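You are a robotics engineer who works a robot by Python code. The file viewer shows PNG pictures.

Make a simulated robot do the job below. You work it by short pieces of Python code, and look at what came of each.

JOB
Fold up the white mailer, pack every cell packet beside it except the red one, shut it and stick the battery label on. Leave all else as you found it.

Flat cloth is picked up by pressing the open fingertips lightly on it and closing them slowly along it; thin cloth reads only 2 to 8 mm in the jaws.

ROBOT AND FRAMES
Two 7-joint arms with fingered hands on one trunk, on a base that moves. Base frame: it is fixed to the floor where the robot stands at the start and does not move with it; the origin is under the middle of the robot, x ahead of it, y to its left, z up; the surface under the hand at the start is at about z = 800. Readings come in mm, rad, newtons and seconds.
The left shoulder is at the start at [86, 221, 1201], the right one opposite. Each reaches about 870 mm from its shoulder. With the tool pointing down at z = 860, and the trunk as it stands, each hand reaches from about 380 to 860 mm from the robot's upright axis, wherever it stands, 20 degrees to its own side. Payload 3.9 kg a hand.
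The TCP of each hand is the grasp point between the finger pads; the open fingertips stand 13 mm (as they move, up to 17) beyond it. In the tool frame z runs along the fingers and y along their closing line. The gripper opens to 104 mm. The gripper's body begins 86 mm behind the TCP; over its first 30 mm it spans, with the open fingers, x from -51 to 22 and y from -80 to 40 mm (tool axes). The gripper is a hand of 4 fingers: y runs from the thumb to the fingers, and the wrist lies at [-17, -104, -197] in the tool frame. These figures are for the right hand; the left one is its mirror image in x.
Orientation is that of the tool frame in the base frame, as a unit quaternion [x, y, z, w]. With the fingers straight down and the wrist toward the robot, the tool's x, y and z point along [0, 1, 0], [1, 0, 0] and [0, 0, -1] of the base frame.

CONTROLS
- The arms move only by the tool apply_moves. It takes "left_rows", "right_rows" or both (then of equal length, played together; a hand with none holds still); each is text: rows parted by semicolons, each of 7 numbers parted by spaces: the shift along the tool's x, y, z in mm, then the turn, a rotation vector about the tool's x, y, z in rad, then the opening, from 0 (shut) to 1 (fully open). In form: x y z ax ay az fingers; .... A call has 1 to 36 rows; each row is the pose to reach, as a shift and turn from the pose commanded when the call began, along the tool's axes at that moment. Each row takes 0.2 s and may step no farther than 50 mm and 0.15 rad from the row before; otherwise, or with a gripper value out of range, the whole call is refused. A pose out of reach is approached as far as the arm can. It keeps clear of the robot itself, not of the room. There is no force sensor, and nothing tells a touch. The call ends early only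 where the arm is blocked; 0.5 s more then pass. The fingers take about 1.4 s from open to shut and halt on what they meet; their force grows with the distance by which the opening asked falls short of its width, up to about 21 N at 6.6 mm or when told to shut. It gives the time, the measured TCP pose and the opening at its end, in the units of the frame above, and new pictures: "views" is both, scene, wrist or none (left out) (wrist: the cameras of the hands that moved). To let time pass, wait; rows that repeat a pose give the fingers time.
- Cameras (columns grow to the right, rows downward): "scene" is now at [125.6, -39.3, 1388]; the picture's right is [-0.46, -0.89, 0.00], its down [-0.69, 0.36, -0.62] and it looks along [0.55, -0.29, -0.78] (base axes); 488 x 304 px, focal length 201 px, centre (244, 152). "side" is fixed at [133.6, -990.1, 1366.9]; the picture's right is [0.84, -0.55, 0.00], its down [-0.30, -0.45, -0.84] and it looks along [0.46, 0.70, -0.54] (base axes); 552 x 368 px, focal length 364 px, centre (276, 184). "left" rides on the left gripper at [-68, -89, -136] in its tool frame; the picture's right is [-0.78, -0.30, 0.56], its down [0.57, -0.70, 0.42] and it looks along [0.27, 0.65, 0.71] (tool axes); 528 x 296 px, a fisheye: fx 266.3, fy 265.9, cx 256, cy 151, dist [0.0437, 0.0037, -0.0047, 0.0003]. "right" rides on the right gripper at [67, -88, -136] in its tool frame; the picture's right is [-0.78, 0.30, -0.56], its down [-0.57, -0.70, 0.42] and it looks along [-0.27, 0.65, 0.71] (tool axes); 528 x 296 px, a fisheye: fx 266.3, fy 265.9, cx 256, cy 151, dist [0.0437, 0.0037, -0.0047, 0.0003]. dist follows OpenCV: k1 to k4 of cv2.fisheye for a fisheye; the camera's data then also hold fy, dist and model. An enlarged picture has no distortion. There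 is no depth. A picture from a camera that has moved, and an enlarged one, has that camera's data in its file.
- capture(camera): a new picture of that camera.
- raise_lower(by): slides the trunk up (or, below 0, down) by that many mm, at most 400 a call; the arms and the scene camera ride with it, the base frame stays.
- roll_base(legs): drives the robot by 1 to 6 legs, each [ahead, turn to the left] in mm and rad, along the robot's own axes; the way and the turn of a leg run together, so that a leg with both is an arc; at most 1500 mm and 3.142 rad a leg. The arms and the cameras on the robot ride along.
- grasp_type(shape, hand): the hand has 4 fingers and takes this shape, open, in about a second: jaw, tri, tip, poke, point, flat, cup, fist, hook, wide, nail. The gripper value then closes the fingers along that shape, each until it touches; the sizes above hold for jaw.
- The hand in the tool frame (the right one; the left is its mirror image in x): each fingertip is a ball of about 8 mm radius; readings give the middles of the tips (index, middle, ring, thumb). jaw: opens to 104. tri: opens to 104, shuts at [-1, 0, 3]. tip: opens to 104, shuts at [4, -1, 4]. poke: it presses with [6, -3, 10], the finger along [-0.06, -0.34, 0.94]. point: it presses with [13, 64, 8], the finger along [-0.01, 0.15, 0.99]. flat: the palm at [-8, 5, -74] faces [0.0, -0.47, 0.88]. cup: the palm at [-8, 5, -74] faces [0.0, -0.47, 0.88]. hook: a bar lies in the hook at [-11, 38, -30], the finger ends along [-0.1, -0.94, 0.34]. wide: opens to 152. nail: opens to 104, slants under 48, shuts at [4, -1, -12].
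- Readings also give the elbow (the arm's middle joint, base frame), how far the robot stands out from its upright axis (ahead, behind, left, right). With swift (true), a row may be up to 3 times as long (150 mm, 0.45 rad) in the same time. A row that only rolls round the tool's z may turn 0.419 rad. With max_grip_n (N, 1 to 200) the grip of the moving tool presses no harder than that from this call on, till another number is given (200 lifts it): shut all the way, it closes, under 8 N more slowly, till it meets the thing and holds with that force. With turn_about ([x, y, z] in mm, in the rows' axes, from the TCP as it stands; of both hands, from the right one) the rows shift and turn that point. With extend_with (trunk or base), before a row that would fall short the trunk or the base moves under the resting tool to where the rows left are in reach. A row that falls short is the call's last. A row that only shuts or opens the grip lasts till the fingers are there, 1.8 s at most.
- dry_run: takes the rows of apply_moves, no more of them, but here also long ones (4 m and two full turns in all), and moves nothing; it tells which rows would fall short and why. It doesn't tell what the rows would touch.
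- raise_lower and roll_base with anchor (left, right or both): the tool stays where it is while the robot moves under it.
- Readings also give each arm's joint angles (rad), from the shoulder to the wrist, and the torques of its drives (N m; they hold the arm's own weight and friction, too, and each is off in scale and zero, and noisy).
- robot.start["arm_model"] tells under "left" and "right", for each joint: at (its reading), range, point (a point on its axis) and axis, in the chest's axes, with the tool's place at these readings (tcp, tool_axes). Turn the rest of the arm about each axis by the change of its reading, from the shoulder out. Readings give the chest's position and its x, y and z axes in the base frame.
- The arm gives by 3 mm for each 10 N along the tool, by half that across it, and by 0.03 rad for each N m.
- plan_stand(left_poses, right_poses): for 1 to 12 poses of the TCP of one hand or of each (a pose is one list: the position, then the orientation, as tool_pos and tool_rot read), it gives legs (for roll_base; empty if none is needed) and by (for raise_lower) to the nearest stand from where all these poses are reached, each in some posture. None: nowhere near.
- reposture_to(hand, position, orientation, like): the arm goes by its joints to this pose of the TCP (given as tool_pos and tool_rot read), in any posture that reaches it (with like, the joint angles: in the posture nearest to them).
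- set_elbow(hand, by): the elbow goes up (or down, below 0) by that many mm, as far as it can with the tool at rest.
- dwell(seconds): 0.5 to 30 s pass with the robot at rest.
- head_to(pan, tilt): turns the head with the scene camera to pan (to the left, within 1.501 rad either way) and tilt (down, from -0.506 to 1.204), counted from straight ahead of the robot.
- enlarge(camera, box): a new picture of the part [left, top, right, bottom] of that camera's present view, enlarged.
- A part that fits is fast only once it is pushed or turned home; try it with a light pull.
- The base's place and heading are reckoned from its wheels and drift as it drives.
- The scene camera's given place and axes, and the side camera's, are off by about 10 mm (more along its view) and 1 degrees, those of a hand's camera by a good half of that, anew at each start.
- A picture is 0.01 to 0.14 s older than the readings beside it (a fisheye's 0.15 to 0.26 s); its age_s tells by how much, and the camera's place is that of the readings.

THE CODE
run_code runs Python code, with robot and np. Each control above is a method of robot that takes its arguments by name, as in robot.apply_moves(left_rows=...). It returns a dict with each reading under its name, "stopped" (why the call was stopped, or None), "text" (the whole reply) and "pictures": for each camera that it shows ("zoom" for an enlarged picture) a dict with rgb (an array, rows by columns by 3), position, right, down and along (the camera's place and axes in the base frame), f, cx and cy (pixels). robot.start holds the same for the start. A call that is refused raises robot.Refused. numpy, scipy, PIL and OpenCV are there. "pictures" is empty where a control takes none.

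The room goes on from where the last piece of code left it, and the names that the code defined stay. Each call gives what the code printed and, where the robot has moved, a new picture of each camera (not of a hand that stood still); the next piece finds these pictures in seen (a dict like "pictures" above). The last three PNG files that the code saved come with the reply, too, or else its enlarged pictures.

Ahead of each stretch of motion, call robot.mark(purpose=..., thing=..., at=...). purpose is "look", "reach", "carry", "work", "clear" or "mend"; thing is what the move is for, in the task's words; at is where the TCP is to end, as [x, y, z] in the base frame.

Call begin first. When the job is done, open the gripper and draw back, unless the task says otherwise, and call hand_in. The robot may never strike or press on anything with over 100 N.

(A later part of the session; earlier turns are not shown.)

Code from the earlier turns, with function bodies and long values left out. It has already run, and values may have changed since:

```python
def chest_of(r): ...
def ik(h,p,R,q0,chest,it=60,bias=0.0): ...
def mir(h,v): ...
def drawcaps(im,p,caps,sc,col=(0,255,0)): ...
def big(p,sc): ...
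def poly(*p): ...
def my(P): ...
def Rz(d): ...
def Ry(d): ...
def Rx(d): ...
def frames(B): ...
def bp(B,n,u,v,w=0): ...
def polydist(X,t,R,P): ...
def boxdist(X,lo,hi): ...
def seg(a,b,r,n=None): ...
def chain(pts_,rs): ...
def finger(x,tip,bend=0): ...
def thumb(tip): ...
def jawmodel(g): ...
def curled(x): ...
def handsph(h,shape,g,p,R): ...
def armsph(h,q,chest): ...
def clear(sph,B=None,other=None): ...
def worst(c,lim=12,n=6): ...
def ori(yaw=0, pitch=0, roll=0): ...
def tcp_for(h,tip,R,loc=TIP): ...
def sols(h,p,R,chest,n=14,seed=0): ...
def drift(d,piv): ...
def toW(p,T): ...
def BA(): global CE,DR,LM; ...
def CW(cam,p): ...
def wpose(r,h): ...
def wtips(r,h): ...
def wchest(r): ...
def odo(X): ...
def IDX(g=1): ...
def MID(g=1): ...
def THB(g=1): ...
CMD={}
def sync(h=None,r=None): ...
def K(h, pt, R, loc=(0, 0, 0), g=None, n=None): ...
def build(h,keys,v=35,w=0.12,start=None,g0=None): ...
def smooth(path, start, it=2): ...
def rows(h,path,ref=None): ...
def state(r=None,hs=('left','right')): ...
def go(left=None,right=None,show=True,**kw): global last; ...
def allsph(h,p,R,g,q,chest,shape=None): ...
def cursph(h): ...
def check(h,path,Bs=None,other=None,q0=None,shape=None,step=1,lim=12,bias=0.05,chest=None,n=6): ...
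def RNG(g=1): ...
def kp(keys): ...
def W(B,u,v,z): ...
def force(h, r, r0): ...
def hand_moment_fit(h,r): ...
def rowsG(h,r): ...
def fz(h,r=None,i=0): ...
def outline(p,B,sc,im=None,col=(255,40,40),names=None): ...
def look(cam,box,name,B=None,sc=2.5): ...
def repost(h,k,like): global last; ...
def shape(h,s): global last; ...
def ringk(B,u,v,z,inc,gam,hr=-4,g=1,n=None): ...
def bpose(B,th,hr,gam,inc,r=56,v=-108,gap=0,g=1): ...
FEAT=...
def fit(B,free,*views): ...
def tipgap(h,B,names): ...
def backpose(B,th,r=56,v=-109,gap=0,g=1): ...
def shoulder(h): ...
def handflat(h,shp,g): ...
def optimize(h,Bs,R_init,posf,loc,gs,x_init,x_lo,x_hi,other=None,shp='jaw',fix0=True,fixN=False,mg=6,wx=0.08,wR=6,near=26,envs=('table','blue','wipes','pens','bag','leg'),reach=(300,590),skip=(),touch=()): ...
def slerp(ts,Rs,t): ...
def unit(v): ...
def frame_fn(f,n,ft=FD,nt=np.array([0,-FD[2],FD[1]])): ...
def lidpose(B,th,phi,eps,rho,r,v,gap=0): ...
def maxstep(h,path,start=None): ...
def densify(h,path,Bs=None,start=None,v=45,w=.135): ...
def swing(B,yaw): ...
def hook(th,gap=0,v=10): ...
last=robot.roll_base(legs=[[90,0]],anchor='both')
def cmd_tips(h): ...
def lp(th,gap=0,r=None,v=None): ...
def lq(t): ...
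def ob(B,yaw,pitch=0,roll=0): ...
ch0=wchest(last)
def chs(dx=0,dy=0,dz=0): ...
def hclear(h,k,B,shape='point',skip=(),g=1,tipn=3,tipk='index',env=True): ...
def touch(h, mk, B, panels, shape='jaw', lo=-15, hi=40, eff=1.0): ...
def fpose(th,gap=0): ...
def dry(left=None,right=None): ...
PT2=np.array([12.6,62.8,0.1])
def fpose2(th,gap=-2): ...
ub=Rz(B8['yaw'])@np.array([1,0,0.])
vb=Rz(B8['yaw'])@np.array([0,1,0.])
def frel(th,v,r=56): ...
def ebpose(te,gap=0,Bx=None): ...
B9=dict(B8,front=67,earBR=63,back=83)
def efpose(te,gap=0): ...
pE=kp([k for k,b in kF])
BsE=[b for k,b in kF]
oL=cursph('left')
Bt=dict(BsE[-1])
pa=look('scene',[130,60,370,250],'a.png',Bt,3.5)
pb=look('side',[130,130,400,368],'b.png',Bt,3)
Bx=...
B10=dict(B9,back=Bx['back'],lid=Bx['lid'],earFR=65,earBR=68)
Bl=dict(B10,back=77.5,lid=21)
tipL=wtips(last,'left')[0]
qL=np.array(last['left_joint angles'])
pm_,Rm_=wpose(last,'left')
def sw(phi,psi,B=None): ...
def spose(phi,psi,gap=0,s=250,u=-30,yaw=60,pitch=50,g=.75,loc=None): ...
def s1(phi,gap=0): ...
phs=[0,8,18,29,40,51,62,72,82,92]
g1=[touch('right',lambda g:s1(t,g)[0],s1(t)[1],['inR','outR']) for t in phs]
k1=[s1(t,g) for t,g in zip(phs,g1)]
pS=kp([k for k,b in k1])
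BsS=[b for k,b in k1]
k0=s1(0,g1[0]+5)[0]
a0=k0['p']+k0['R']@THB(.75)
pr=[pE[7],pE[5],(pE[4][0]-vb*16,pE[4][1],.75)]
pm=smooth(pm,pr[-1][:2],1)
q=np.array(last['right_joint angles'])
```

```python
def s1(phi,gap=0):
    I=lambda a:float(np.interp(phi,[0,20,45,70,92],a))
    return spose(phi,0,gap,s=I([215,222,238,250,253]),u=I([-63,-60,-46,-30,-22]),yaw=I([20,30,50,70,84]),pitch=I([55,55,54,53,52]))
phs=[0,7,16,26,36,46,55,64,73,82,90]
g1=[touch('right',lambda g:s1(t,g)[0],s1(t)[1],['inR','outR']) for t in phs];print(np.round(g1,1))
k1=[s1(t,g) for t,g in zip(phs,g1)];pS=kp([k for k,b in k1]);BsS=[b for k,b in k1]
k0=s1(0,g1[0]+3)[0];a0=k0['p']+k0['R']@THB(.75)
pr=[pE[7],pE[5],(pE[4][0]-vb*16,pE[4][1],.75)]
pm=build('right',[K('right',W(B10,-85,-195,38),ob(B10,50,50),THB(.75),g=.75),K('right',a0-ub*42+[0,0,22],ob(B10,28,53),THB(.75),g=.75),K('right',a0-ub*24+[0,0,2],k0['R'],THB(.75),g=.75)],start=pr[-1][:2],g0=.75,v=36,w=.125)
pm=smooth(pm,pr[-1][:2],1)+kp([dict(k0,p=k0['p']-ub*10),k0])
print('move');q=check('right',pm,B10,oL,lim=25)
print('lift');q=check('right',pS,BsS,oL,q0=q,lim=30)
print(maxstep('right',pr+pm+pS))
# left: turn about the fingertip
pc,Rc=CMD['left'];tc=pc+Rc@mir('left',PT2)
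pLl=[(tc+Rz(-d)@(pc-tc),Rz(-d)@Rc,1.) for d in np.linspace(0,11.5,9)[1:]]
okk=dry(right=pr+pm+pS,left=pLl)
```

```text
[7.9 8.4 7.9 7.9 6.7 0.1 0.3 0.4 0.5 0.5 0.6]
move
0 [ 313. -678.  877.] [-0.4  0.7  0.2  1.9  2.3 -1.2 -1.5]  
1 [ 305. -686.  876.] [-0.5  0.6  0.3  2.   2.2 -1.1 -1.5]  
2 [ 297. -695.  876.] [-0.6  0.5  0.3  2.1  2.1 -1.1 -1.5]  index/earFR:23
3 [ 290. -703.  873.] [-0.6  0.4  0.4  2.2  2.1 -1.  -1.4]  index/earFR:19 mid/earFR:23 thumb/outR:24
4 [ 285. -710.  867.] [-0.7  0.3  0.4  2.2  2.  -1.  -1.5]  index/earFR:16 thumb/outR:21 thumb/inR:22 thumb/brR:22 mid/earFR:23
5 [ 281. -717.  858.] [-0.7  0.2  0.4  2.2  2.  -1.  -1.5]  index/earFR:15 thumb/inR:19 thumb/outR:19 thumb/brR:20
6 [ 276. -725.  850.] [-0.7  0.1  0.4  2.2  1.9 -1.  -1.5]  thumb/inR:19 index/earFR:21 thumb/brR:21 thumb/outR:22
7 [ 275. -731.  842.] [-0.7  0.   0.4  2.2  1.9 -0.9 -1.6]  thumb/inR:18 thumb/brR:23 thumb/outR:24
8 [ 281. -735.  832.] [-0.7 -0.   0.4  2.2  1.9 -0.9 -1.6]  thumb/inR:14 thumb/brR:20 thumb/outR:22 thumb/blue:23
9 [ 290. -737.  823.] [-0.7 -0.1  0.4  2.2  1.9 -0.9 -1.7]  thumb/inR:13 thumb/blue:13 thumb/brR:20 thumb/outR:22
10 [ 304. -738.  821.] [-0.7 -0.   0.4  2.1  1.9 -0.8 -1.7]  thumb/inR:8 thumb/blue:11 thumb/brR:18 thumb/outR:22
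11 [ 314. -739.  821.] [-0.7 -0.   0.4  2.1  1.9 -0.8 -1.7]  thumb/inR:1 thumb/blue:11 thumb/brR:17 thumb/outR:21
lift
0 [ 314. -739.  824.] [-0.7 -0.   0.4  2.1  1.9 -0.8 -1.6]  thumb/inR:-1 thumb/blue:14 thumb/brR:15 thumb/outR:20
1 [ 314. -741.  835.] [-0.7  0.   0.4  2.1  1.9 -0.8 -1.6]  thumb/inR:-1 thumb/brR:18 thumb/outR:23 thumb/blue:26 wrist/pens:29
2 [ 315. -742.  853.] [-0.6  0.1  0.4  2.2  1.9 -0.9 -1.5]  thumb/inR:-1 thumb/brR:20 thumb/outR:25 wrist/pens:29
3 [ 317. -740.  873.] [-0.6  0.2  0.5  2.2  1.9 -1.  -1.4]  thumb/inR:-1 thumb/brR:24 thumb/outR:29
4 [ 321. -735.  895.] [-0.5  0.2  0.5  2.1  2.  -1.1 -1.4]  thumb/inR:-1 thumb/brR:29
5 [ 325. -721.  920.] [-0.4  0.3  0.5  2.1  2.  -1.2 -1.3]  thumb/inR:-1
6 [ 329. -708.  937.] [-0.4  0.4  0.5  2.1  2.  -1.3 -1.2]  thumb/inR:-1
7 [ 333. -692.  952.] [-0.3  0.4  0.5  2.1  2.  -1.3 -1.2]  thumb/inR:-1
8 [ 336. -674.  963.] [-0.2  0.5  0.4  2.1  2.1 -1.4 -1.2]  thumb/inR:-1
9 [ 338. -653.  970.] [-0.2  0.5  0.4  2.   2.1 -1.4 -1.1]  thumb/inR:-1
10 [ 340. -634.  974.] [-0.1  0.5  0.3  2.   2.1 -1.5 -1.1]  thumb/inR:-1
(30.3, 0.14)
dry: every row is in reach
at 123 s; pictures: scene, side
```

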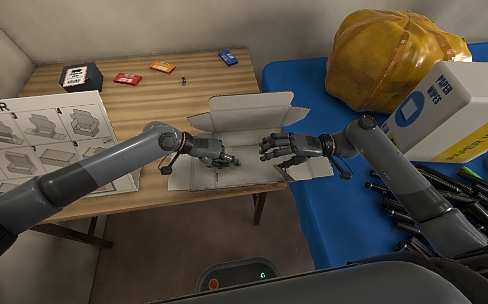

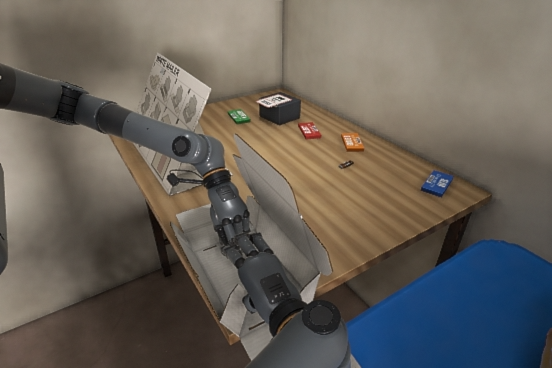

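```python
robot.mark(purpose='work',thing='right side wall of the white mailer',at=odo(pS[6][0]))
go(right=pr+pm+pS[:7],left=pLl)
print(fz('left'))
Bt=BsS[6]
pa=look('scene',[150,60,370,240],'a.png',Bt,3.5);pb=look('side',[150,110,400,368],'b.png',Bt,3)
```

```text
left tcp [ 391.6 -436.8  794.3] err [-0.2 -3.   7.6] rot err [-2.2  0.3  0.8] w 0.0 q [ 0.74  0.74 -1.01  1.68  1.75 -0.96 -1.08] el [199.0, -60.5, 1048.1] 
   tips [[365.8, -494.1, 807.9], [405.8, -420.8, 847.6], [426.2, -420.4, 852.0], [369.0, -456.2, 826.7]] loc [[-13.3, 62.9, -0.3], [10.7, -6.9, -56.0], [30.6, -10.5, -61.2], [-18.0, 30.0, -26.7]] tau [8.5, 3.41, 1.71, 2.42, -1.26, -1.22, -0.13]
right tcp [ 327.5 -708.3  937.5] err [-1.6 -0.4  0.8] rot err [-0.3 -0.2  0.2] w 77.7 q [-0.52  0.81  0.34  2.06  2.43 -0.96 -1.49] el [-128.3, -864.4, 1023.2] 
   tips [[336.4, -676.8, 971.9], [353.8, -688.8, 972.9], [370.7, -705.8, 975.3], [313.0, -729.4, 898.1]] loc [[10.8, 46.0, 4.3], [-10.4, 46.9, 4.0], [-34.0, 46.3, -0.6], [-0.1, -46.9, 2.8]] tau [2.47, 7.34, 5.96, 6.47, 1.16, -0.04, 0.15]
chest z 1194.9 clock 128.5 stopped None
resid [1.28 1.37 0.39] Jz [0.12 0.08 0.02] Fz 12.5
at 129 s; pictures: scene, right, left, side, a.png, b.png
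```

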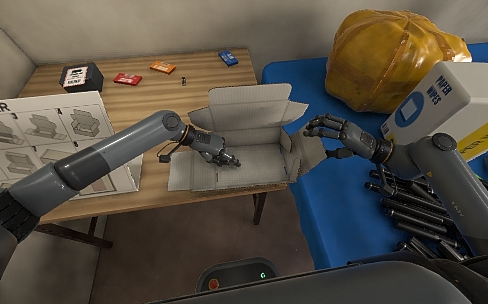

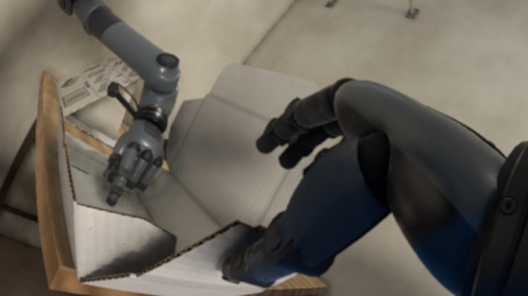

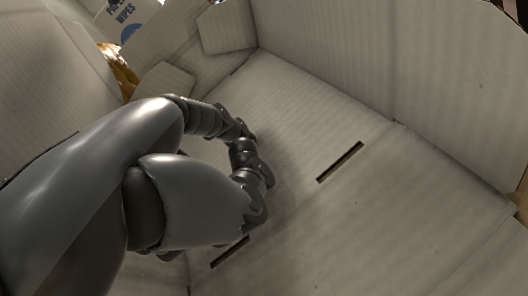

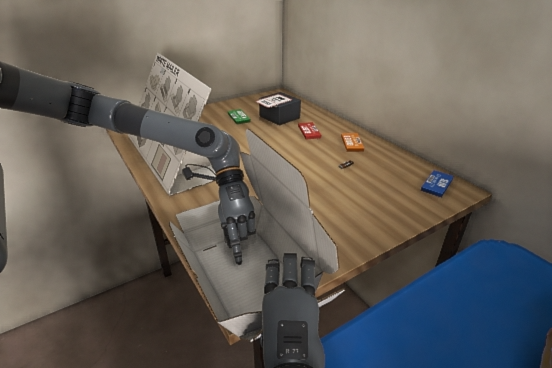

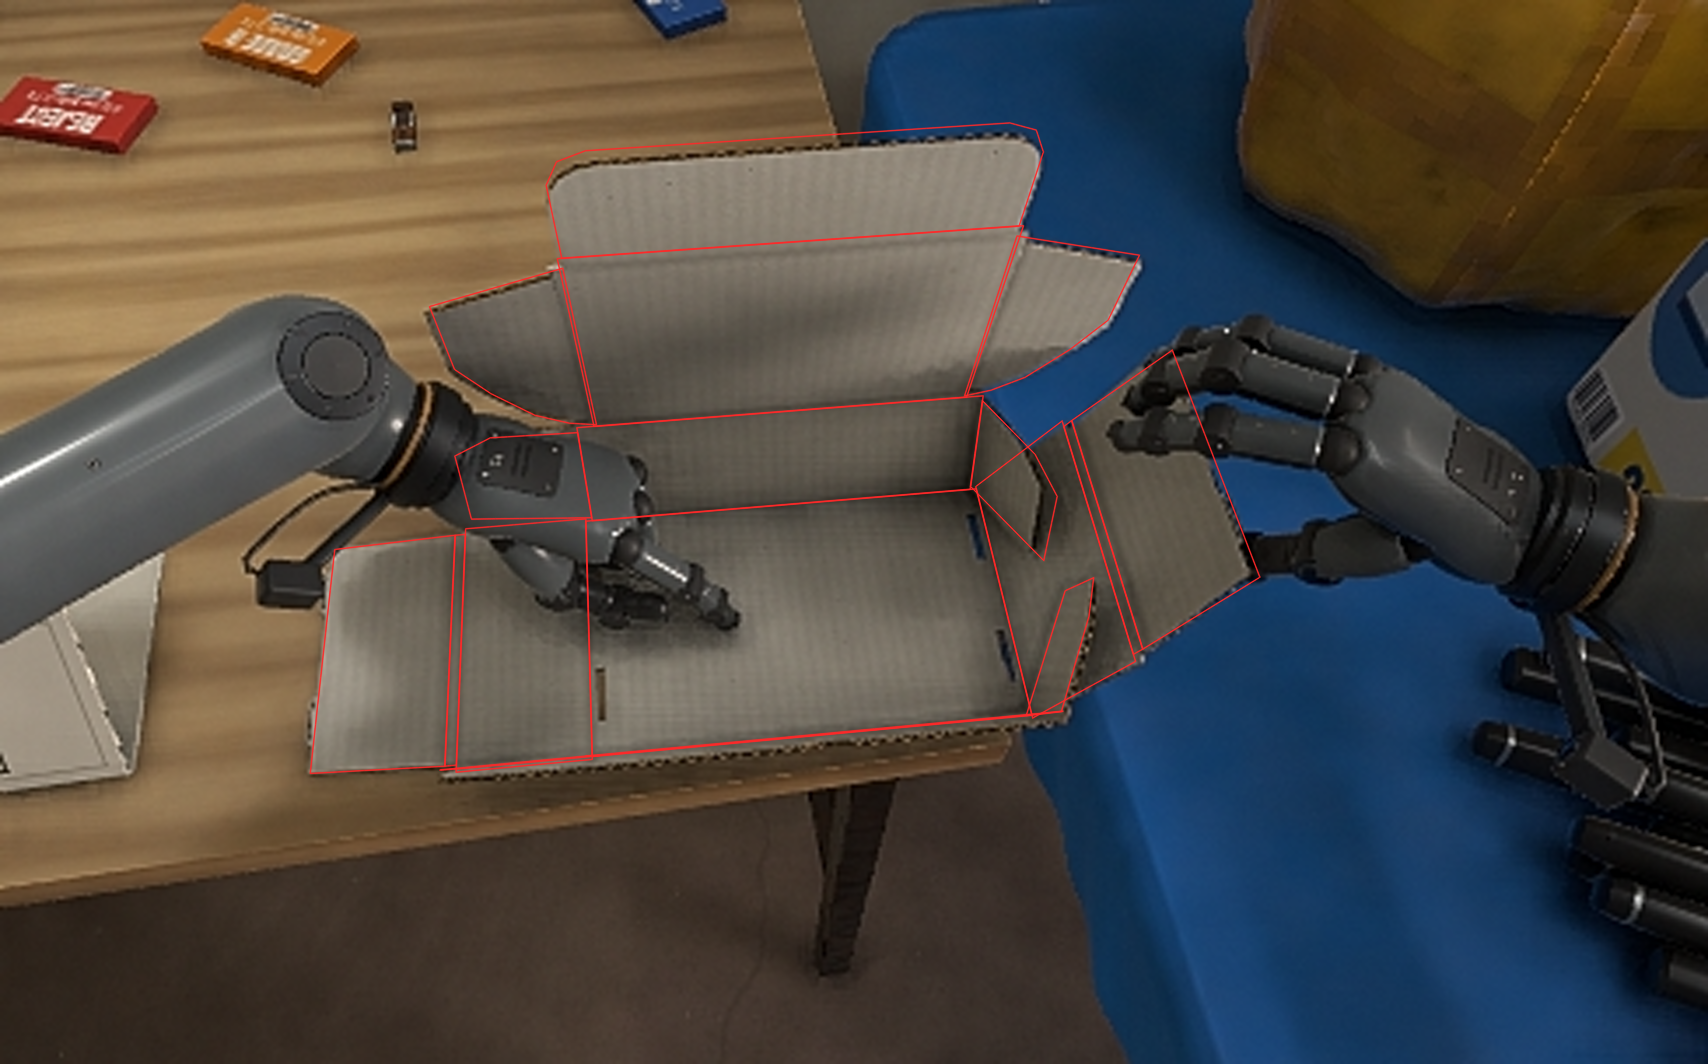

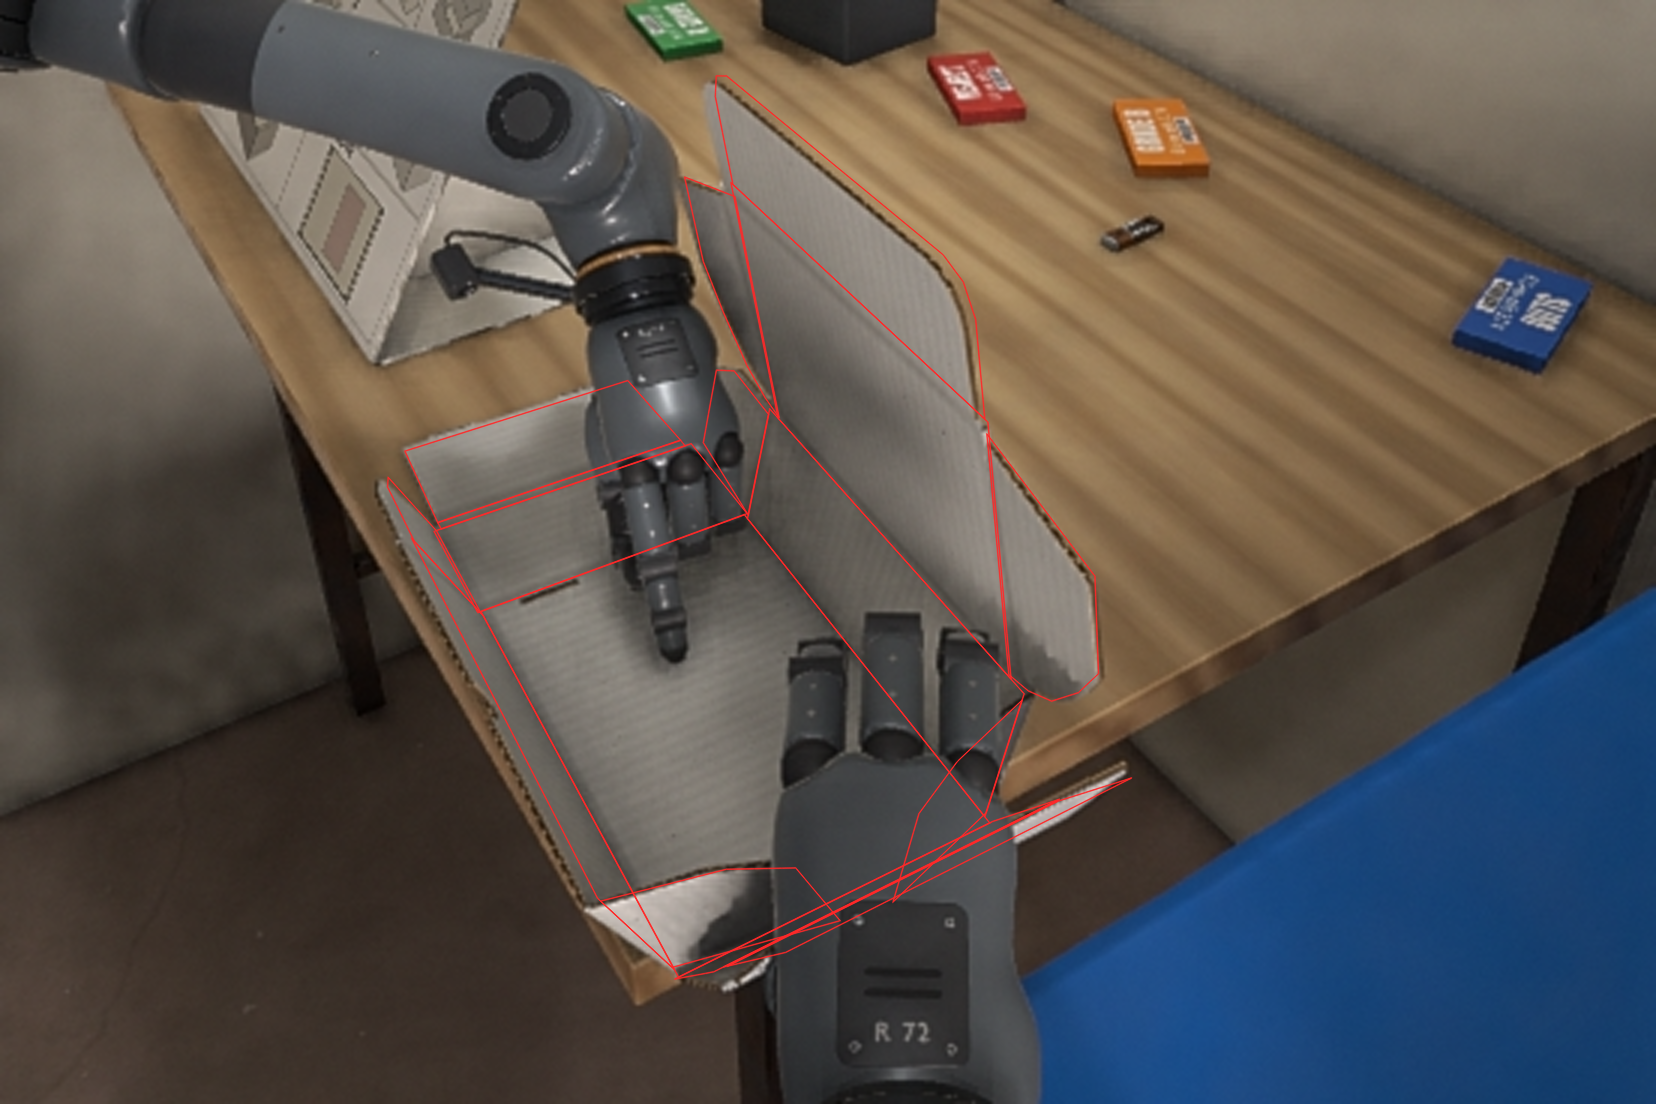

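```python
Bl=dict(Bl,back=77.5,lid=22.5,front=63,earFR=88,earBR=88)
def sw(phi,psi,B=None): return dict(B or Bl,outR=phi,brR=psi*.55,inR=psi*.45)
def s2(psi,gap=0):
    I=lambda a:float(np.interp(psi,[0,20,40,55,66,76],a))
    return spose(92,psi,gap,s=I([253,252,249,244,240,236]),u=I([-22,-19,-15,-12,-11,-10]),yaw=I([84,87,90,90,90,90]),pitch=I([52,52,48,38,26,13]),g=I([.75,.7,.52,.3,.16,.1]))
ps=[10,20,30,40,47.5,55,60.5,66,71,76]
g2=[touch('right',lambda g:s2(t,g)[0],s2(t)[1],['inR','brR','outR']) for t in ps];print(np.round(g2,1))
k2=[s2(t,g) for t,g in zip(ps,g2)];pT=kp([k for k,b in k2]);BsT=[b for k,b in k2]
oL=cursph('left')
q=check('right',pS[7:],BsS[7:],oL,lim=20)
q=check('right',pT,BsT,oL,q0=q,lim=20,n=8)
def s3(psi,gap=0,phi=None):
    I=lambda a:float(np.interp(psi,[76,82,88,94,102,115,135,160,180],a))
    phi=I([92,92,92,92,92,91,90,90,90]) if phi is None else phi
    Bx=sw(phi,psi);s=I([258,256,254,253,252,250,246,240,236])
    f=bp(Bx,'inR',1,-s,-(9+gap))
    g=I([.1,.25,.42,.56,.6,.6,0,0,0]);pitch=I([13,6,0,-2,0,2,2,0,0])
    if psi>=115:
        fb=Rz(Bx['yaw']).T@(f-W(Bx,0,0,0));tv=-118.3-9.2-I([0,0,0,0,0,3,0,0,0])
        g=max(0,((fb[1]-tv)/np.cos(np.radians(pitch))-16.5)/102.8)
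    return K('right',f,ob(B10,90,pitch),MID(g),g=g,n=1),Bx
p3s=[82,88,94,102,113,125,137,149,160,170,180]
k3=[s3(t) for t in p3s];pU=kp([k for k,b in k3]);BsU=[b for k,b in k3]
print([round(p[2],2) for p in pU])
q=check('right',pU,BsU,oL,q0=q,lim=12,n=8)
print(maxstep('right',pS[7:]+pT+pU));dry(right=pS[7:]+pT+pU)
```

```text
[ 0.7  0.7  0.6  0.5  0.3  0.1  0.  -0.1 -0.2  0.6]
0 [ 333. -692.  952.] [-0.4  0.8  0.3  2.   2.3 -1.1 -1.4]  thumb/inR:-1
1 [ 336. -674.  963.] [-0.3  0.7  0.3  2.   2.3 -1.2 -1.3]  thumb/inR:-1
2 [ 338. -653.  970.] [-0.2  0.7  0.3  2.   2.2 -1.3 -1.2]  thumb/inR:-1
3 [ 340. -634.  974.] [-0.1  0.7  0.2  2.   2.2 -1.4 -1.2]  thumb/inR:-1
0 [ 342. -620.  973.] [-0.1  0.6  0.2  2.   2.2 -1.4 -1.2]  thumb/inR:-1
1 [ 343. -610.  970.] [-0.1  0.6  0.2  2.   2.2 -1.4 -1.2]  thumb/inR:-1
2 [ 345. -603.  962.] [-0.   0.6  0.2  2.   2.1 -1.4 -1.2]  thumb/inR:-1
3 [ 347. -597.  951.] [-0.   0.6  0.1  2.   2.1 -1.4 -1.2]  thumb/inR:-1
4 [ 348. -594.  940.] [-0.   0.6  0.1  2.   2.  -1.4 -1.2]  thumb/inR:-1
5 [ 350. -594.  928.] [ 0.   0.7  0.   2.   1.9 -1.4 -1.1]  thumb/inR:-1 index/inR:18 mid/inR:18 ring/inR:20
6 [ 350. -594.  920.] [ 0.   0.7 -0.   2.   1.9 -1.4 -1.1]  thumb/inR:-1 index/inR:10 mid/inR:10 ring/inR:12
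7 [ 351. -595.  912.] [ 0.   0.8 -0.1  2.1  1.8 -1.3 -1. ]  thumb/inR:-1 index/inR:2 mid/inR:2 ring/inR:6
8 [ 351. -595.  905.] [ 0.1  0.8 -0.1  2.1  1.7 -1.3 -1. ]  thumb/inR:-1 index/inR:-1 mid/inR:-1 ring/inR:3
9 [ 352. -596.  900.] [ 0.1  0.9 -0.2  2.1  1.6 -1.3 -0.9]  mid/inR:-1 index/inR:-1 thumb/inR:-0 ring/inR:3
[0.25, 0.42, 0.56, 0.6, 0.6, np.float64(0.47), np.float64(0.38), np.float64(0.3), np.float64(0.22), np.float64(0.15), np.float64(0.07)]
0 [ 351. -608.  894.] [ 0.2  1.  -0.3  2.2  1.6 -1.3 -0.8]  index/inR:-1 mid/inR:-1 thumb/inR:0 ring/inR:3 thumb/brR:11
1 [ 350. -617.  889.] [ 0.2  1.  -0.3  2.2  1.5 -1.3 -0.8]  index/inR:-1 mid/inR:-1 thumb/inR:0 thumb/brR:0 ring/inR:3 thumb/outR:5
2 [ 350. -624.  884.] [ 0.2  1.1 -0.4  2.2  1.5 -1.3 -0.8]  mid/inR:-1 index/inR:-1 ring/inR:3 thumb/outR:5 thumb/brR:5 thumb/inR:7
3 [ 350. -627.  875.] [ 0.2  1.1 -0.4  2.2  1.5 -1.3 -0.8]  index/inR:-1 mid/inR:-1 ring/inR:3 thumb/outR:6 thumb/brR:6 thumb/inR:11
4 [ 349. -631.  864.] [ 0.2  1.1 -0.4  2.1  1.6 -1.2 -0.9]  mid/inR:-1 index/inR:-1 ring/inR:3 thumb/outR:9 thumb/brR:11
5 [ 349. -631.  854.] [ 0.2  1.1 -0.4  2.1  1.6 -1.2 -0.9]  index/inR:-1 mid/inR:-1 thumb/outR:1 ring/inR:2 thumb/earFR:5 thumb/brR:8
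6 [ 349. -634.  847.] [ 0.2  1.1 -0.4  2.1  1.6 -1.2 -0.9]  thumb/outR:-1 mid/inR:-1 index/inR:-1 thumb/earFR:2 ring/inR:2 thumb/brR:8
7 [ 349. -638.  841.] [ 0.2  1.1 -0.4  2.1  1.6 -1.2 -0.9]  thumb/outR:-1 mid/inR:-1 index/inR:-1 thumb/earFR:1 ring/inR:1 thumb/brR:9 thumb/earBR:12
8 [ 349. -642.  838.] [ 0.2  1.1 -0.4  2.1  1.6 -1.2 -0.9]  thumb/outR:-1 index/inR:-1 mid/inR:-1 thumb/earFR:0 ring/inR:1 thumb/brR:10 thumb/earBR:11
9 [ 348. -646.  836.] [ 0.2  1.1 -0.4  2.1  1.6 -1.2 -0.9]  thumb/outR:-1 mid/inR:-1 index/inR:-1 ring/inR:-0 thumb/earFR:1 thumb/earBR:11 ring/earBR:11 index/earFR:11
10 [ 348. -650.  835.] [ 0.2  1.1 -0.4  2.1  1.6 -1.2 -0.9]  thumb/outR:-1 index/inR:-1 mid/inR:-1 ring/inR:-1 thumb/earFR:1 ring/earBR:4 index/earFR:4 thumb/inR:5
(22.1, 0.126)
dry: every row is in reach
at 129 s; pictures: scene, side
```

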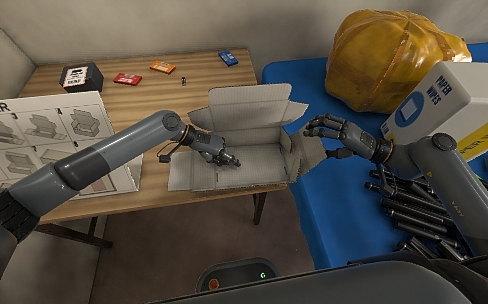

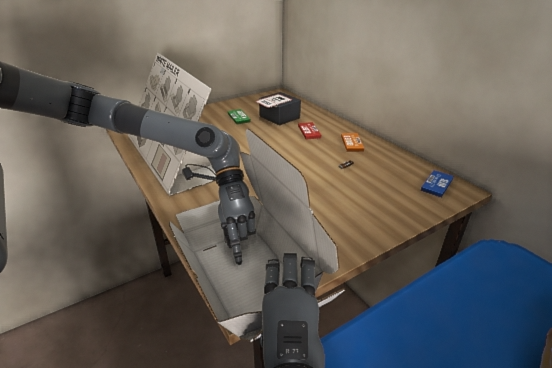

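```python
robot.mark(purpose='work',thing='right side wall of the white mailer',at=odo(pT[3][0]))
go(right=pS[7:]+pT[:4])
print(fz('left'),fz('right',i=3))
Bt=BsT[3]
pa=look('scene',[170,70,340,220],'a.png',Bt,3.5);pb=look('side',[170,150,400,368],'b.png',Bt,3);pc=look('right',[20,60,340,296],'c.png',Bt,3)
```

```text
right tcp [ 344.4 -593.7  953.2] err [-2.1  2.8  1.7] rot err [-0.1 -0.4  0.1] w 48.1 q [ 0.01  0.93 -0.05  1.94  2.36 -1.21 -1.35] el [8.9, -884.0, 1021.3] 
   tips [[335.1, -567.4, 976.0], [356.9, -569.2, 975.6], [378.7, -572.5, 979.8], [342.7, -611.0, 931.2]] loc [[10.7, 34.2, 3.7], [-11.1, 33.5, 3.8], [-33.1, 35.2, -0.4], [0.8, -28.0, 1.8]] tau [5.66, 8.71, 6.2, 4.7, 0.13, 0.16, 0.03]
chest z 1193.9 clock 130.6 stopped None
resid [1.4  1.6  0.33] Jz [0.12 0.08 0.02] Fz 14.1 resid [0.75 0.04 0.31] Jz [0.18 0.04 0.02] Fz 4.2
at 131 s; pictures: scene, right, left, side, a.png, b.png, c.png
```

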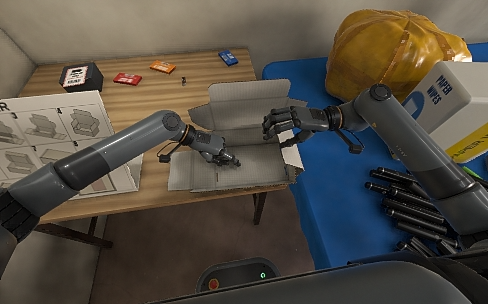

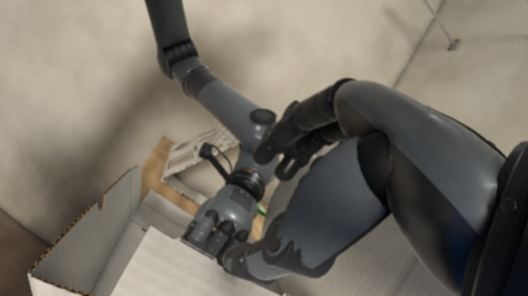

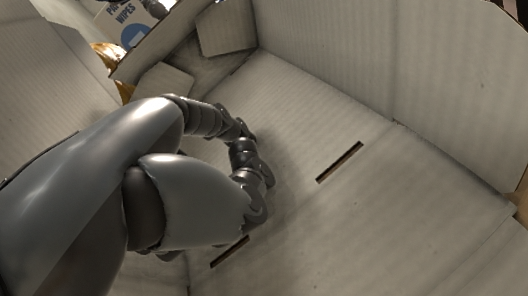

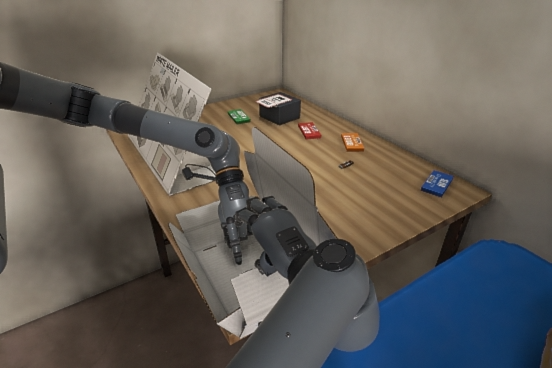

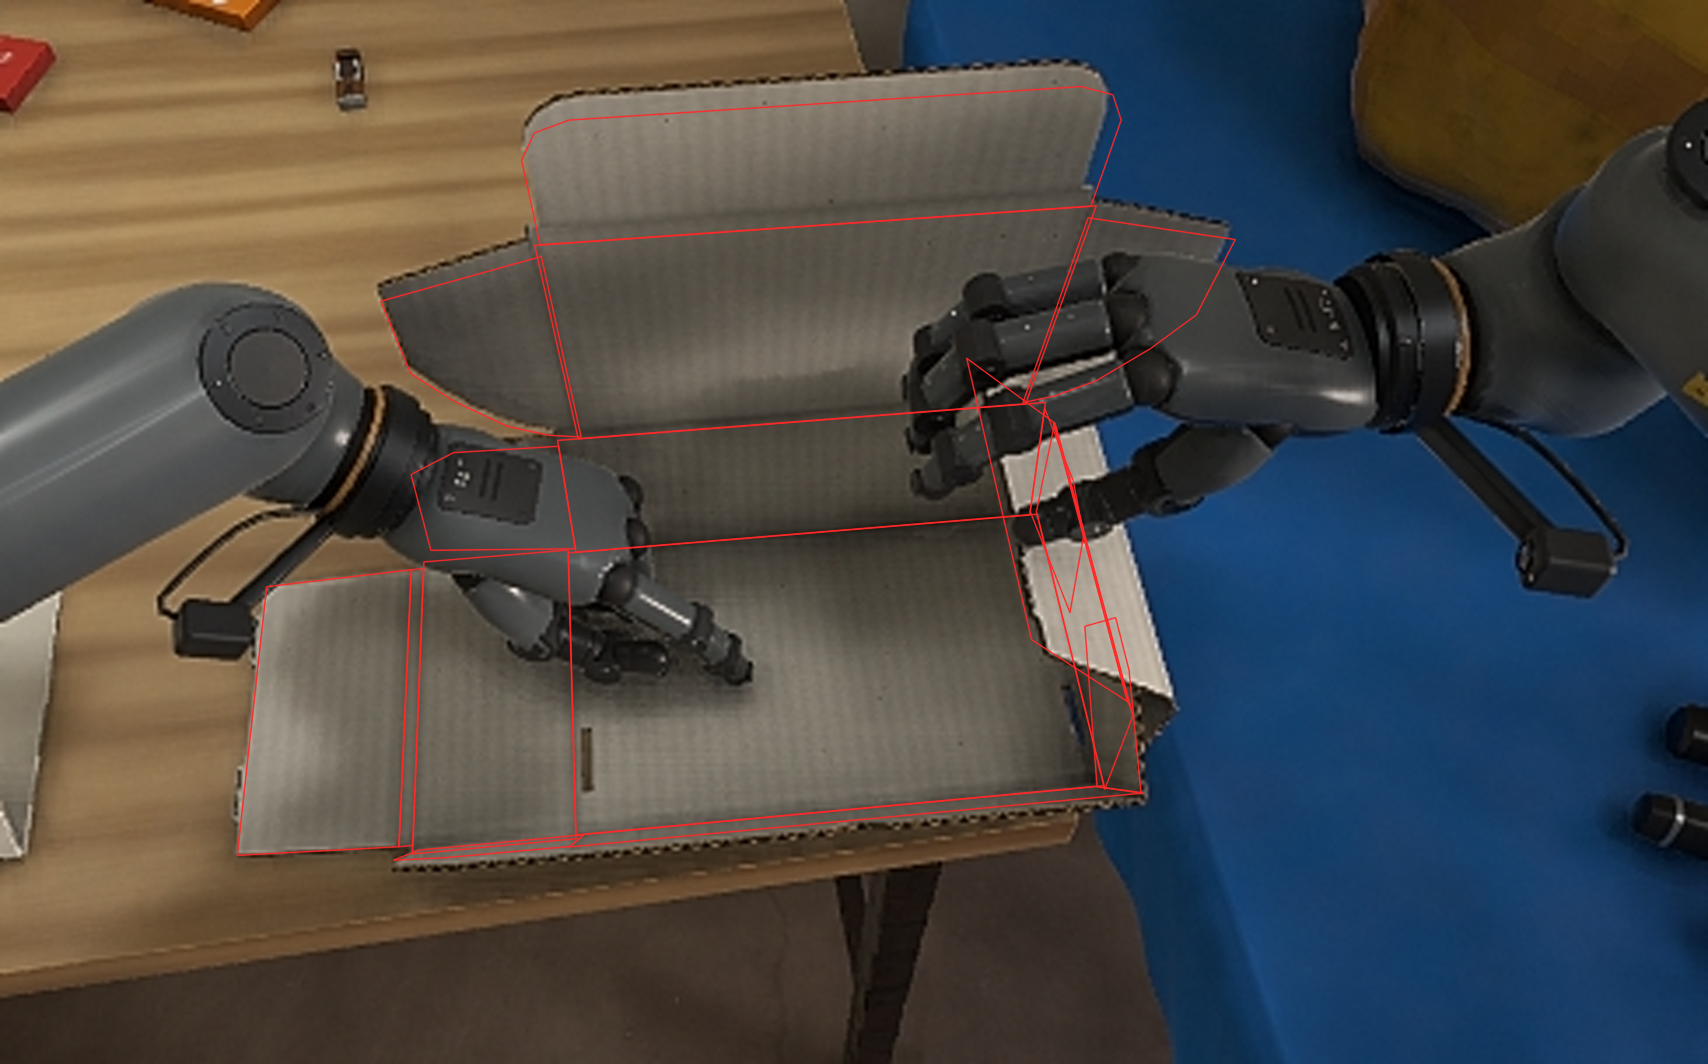

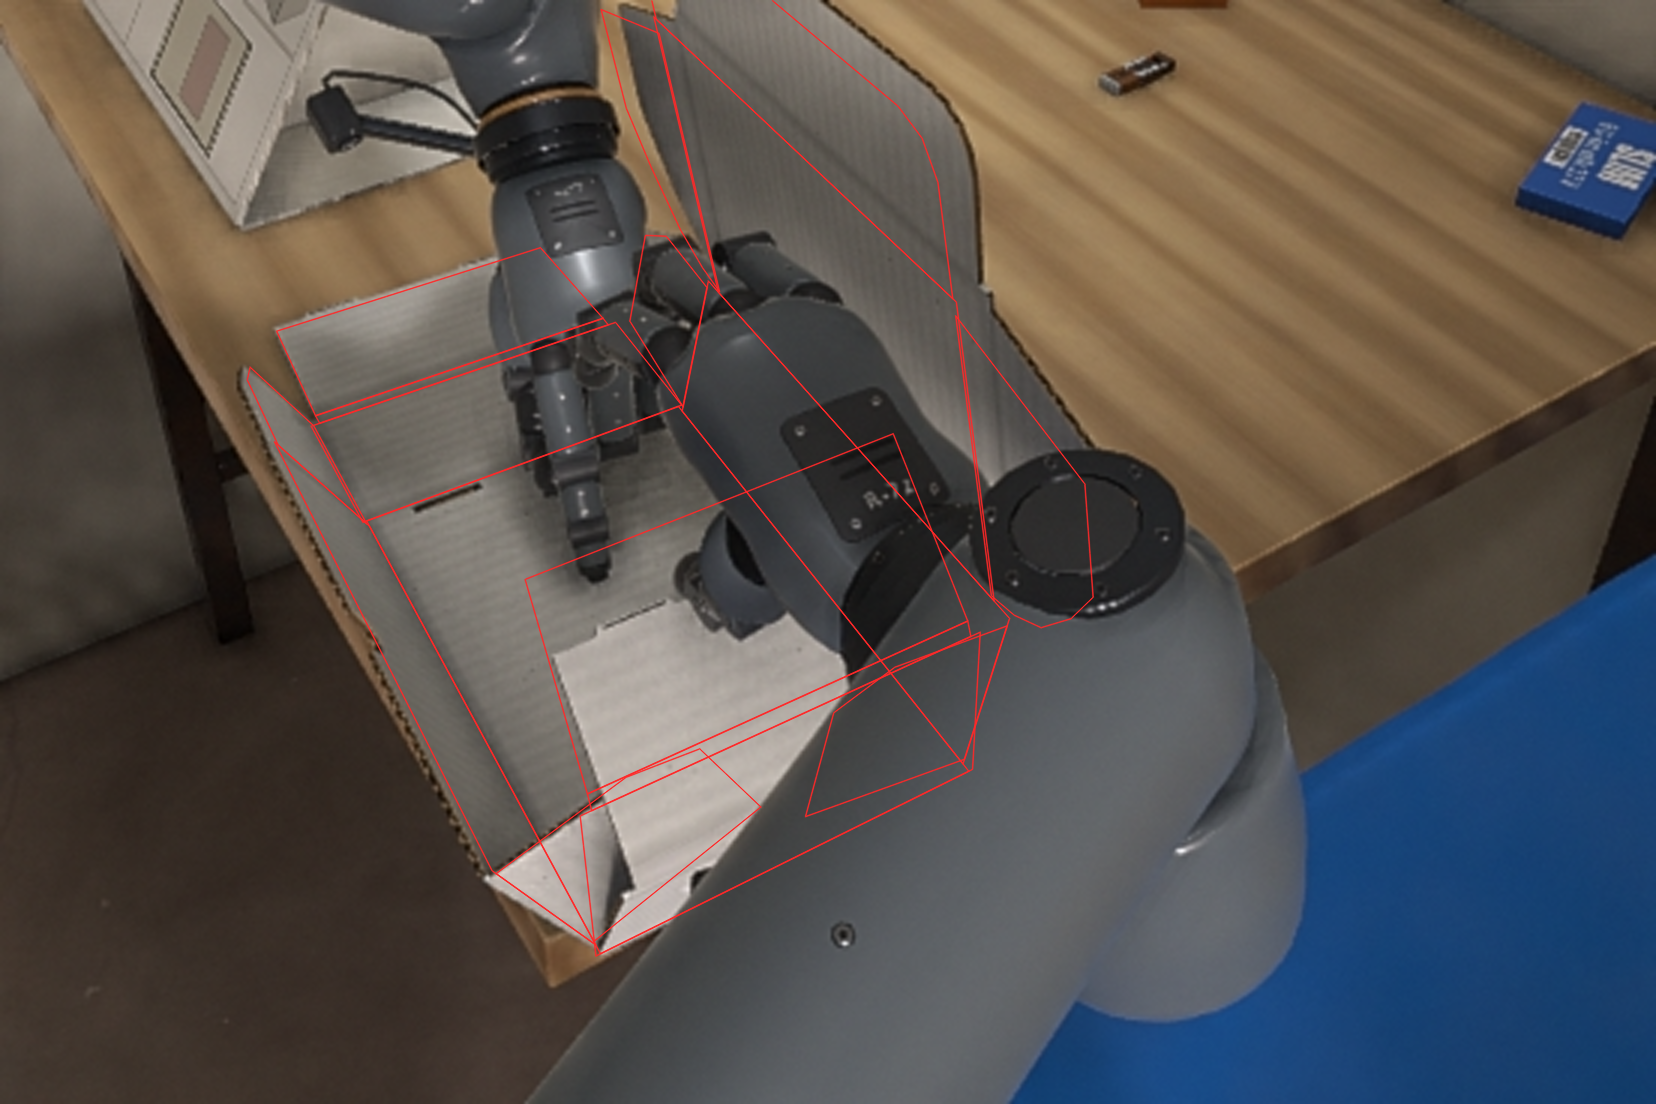

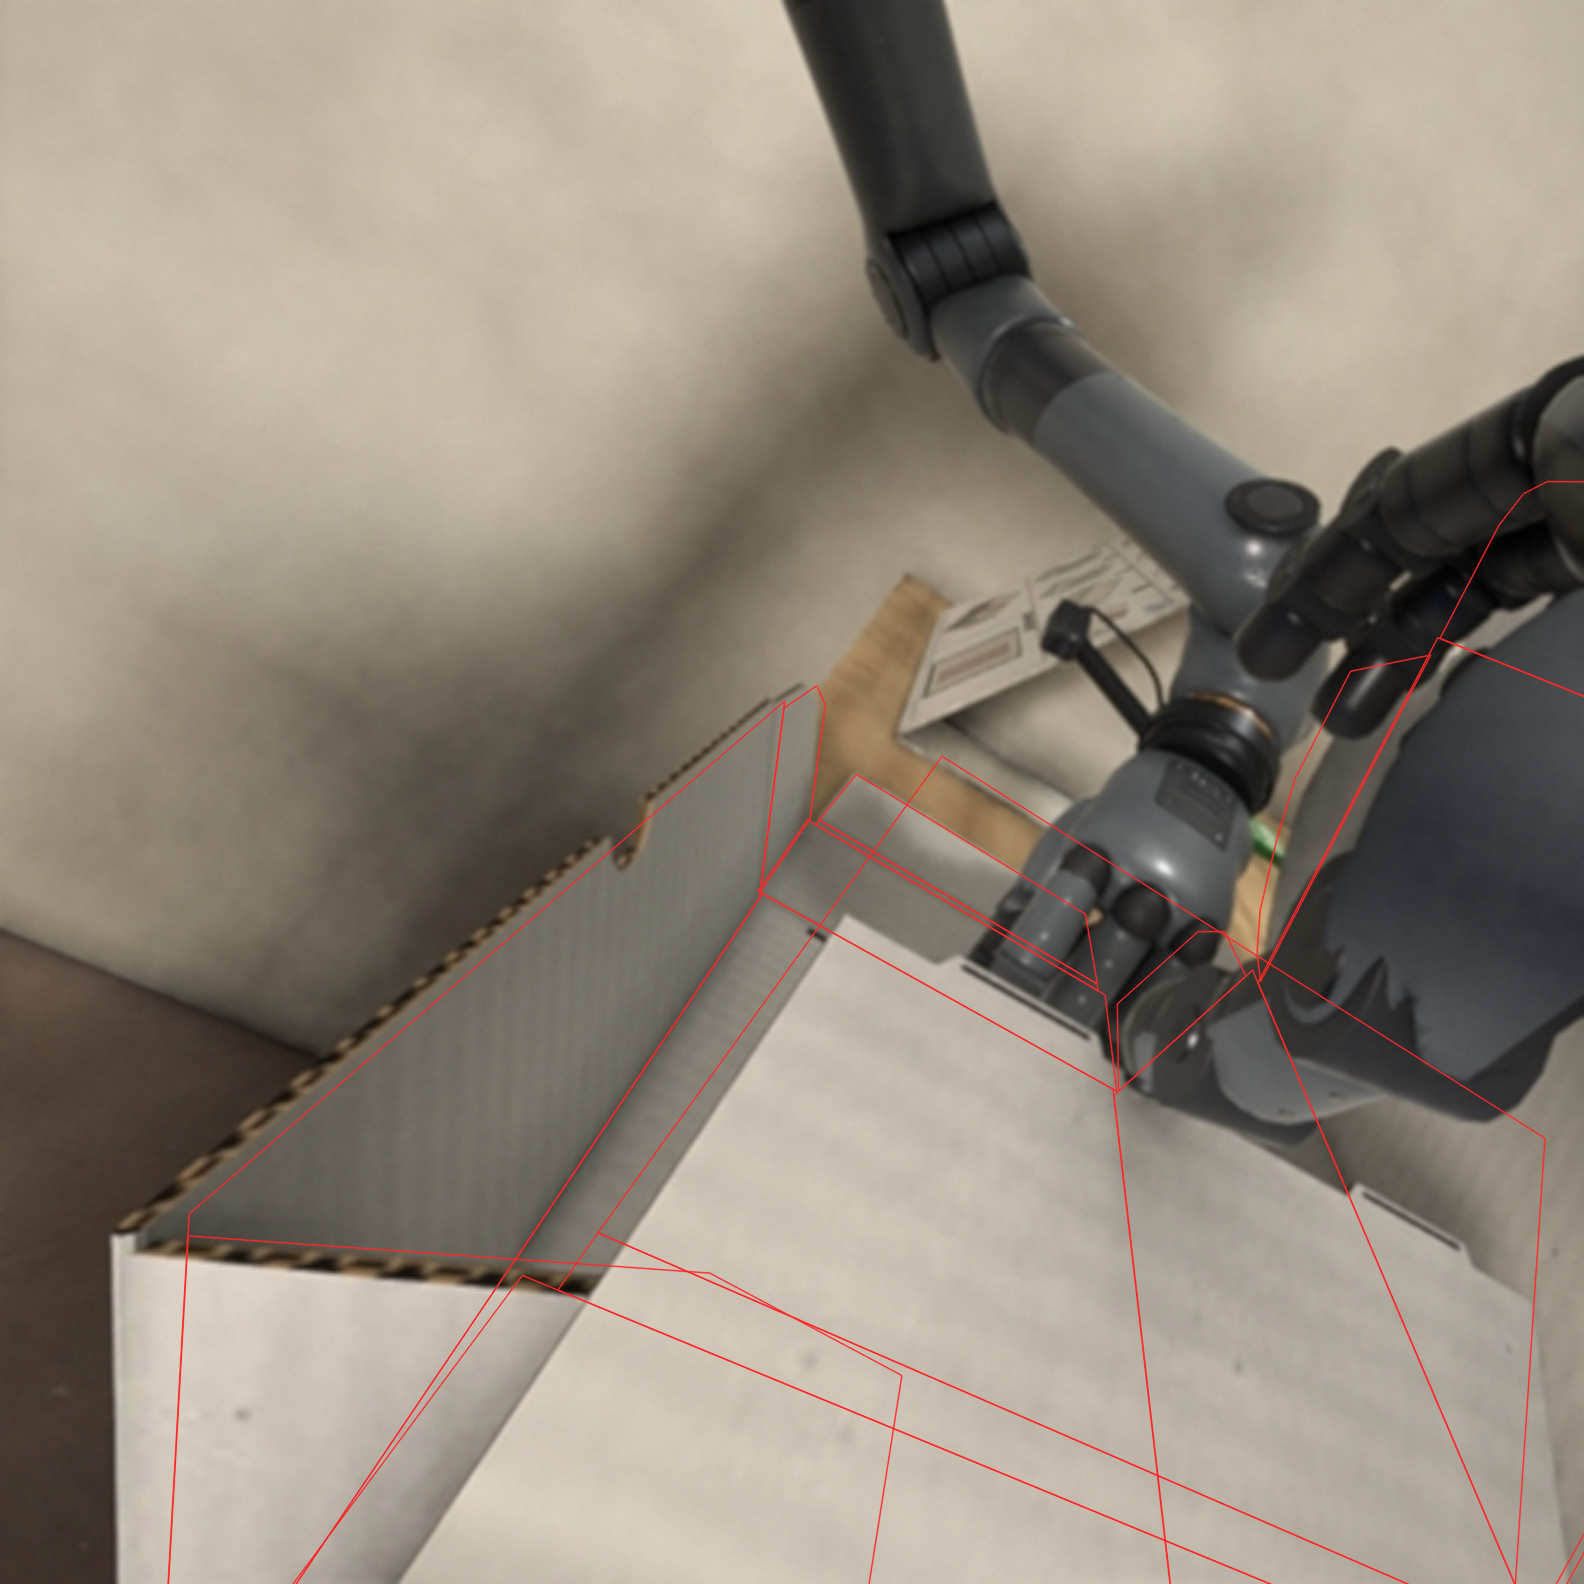

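```python
FEAT['inRF0']=('inR',-73,-195.5);FEAT['inRB0']=('inR',73,-195.5)
Bx=fit(dict(Bt,outR=75,brR=35,inR=35),['outR','brR','inR','front','back','lid'],(pa,{'inRF':(1043,650),'outRF':(1177,708),'dustL':(378,287),'dustR':(1230,224),'frontR':(1146,799)}),(pb,{'inRF':(553,657),'outRF':(622,900),'frontR':(485,878),'dustL':(622,7)}),(pc,{'inRF':(846,915),'inRB':(1530,1300),'frontR':(115,1232)}))
def tob(B,X): return (np.array(X)-W(B,0,0,0))@Rz(B['yaw'])
print(tob(Bx,wtips(last,'right')).round(1))
for s in (189.5,195.5,265.5): print(s,tob(Bx,bp(Bx,'outR' if s<190 else 'inR',0,-s)).round(1))
t,R=frames(Bx)['inR'];print('tips in flap frame',((wtips(last,'right')-t)@R).round(1))
pa=look('scene',[250,100,330,200],'a.png',Bx,3.5);pc=look('left',[90,0,290,130],'c.png',Bx,3)
```

```text
{'outR': 66.9, 'brR': 39.9, 'inR': 40.9, 'front': 58.5, 'back': 70.3, 'lid': 28.4} rms px 8.7 [('inRF', [28.0, 13.0]), ('outRF', [25.0, 7.0]), ('frontR', [-3.0, 7.0])]
[[-28.2 -34.  176. ]
 [ -6.4 -34.3 175.6]
 [ 15.6 -36.3 179.8]
 [-17.9 -77.  131.2]]
189.5 [  -0.  -146.2   67. ]
195.5 [  -0.  -144.5   72.7]
265.5 [ -0.  -85.3 110.1]
tips in flap frame [[ -28.2 -344.1  -28.3]
 [  -6.4 -343.6  -28.1]
 [  15.6 -344.2  -32.7]
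 [ -17.9 -283.8  -13.4]]
at 131 s; pictures: a.png, c.png
```

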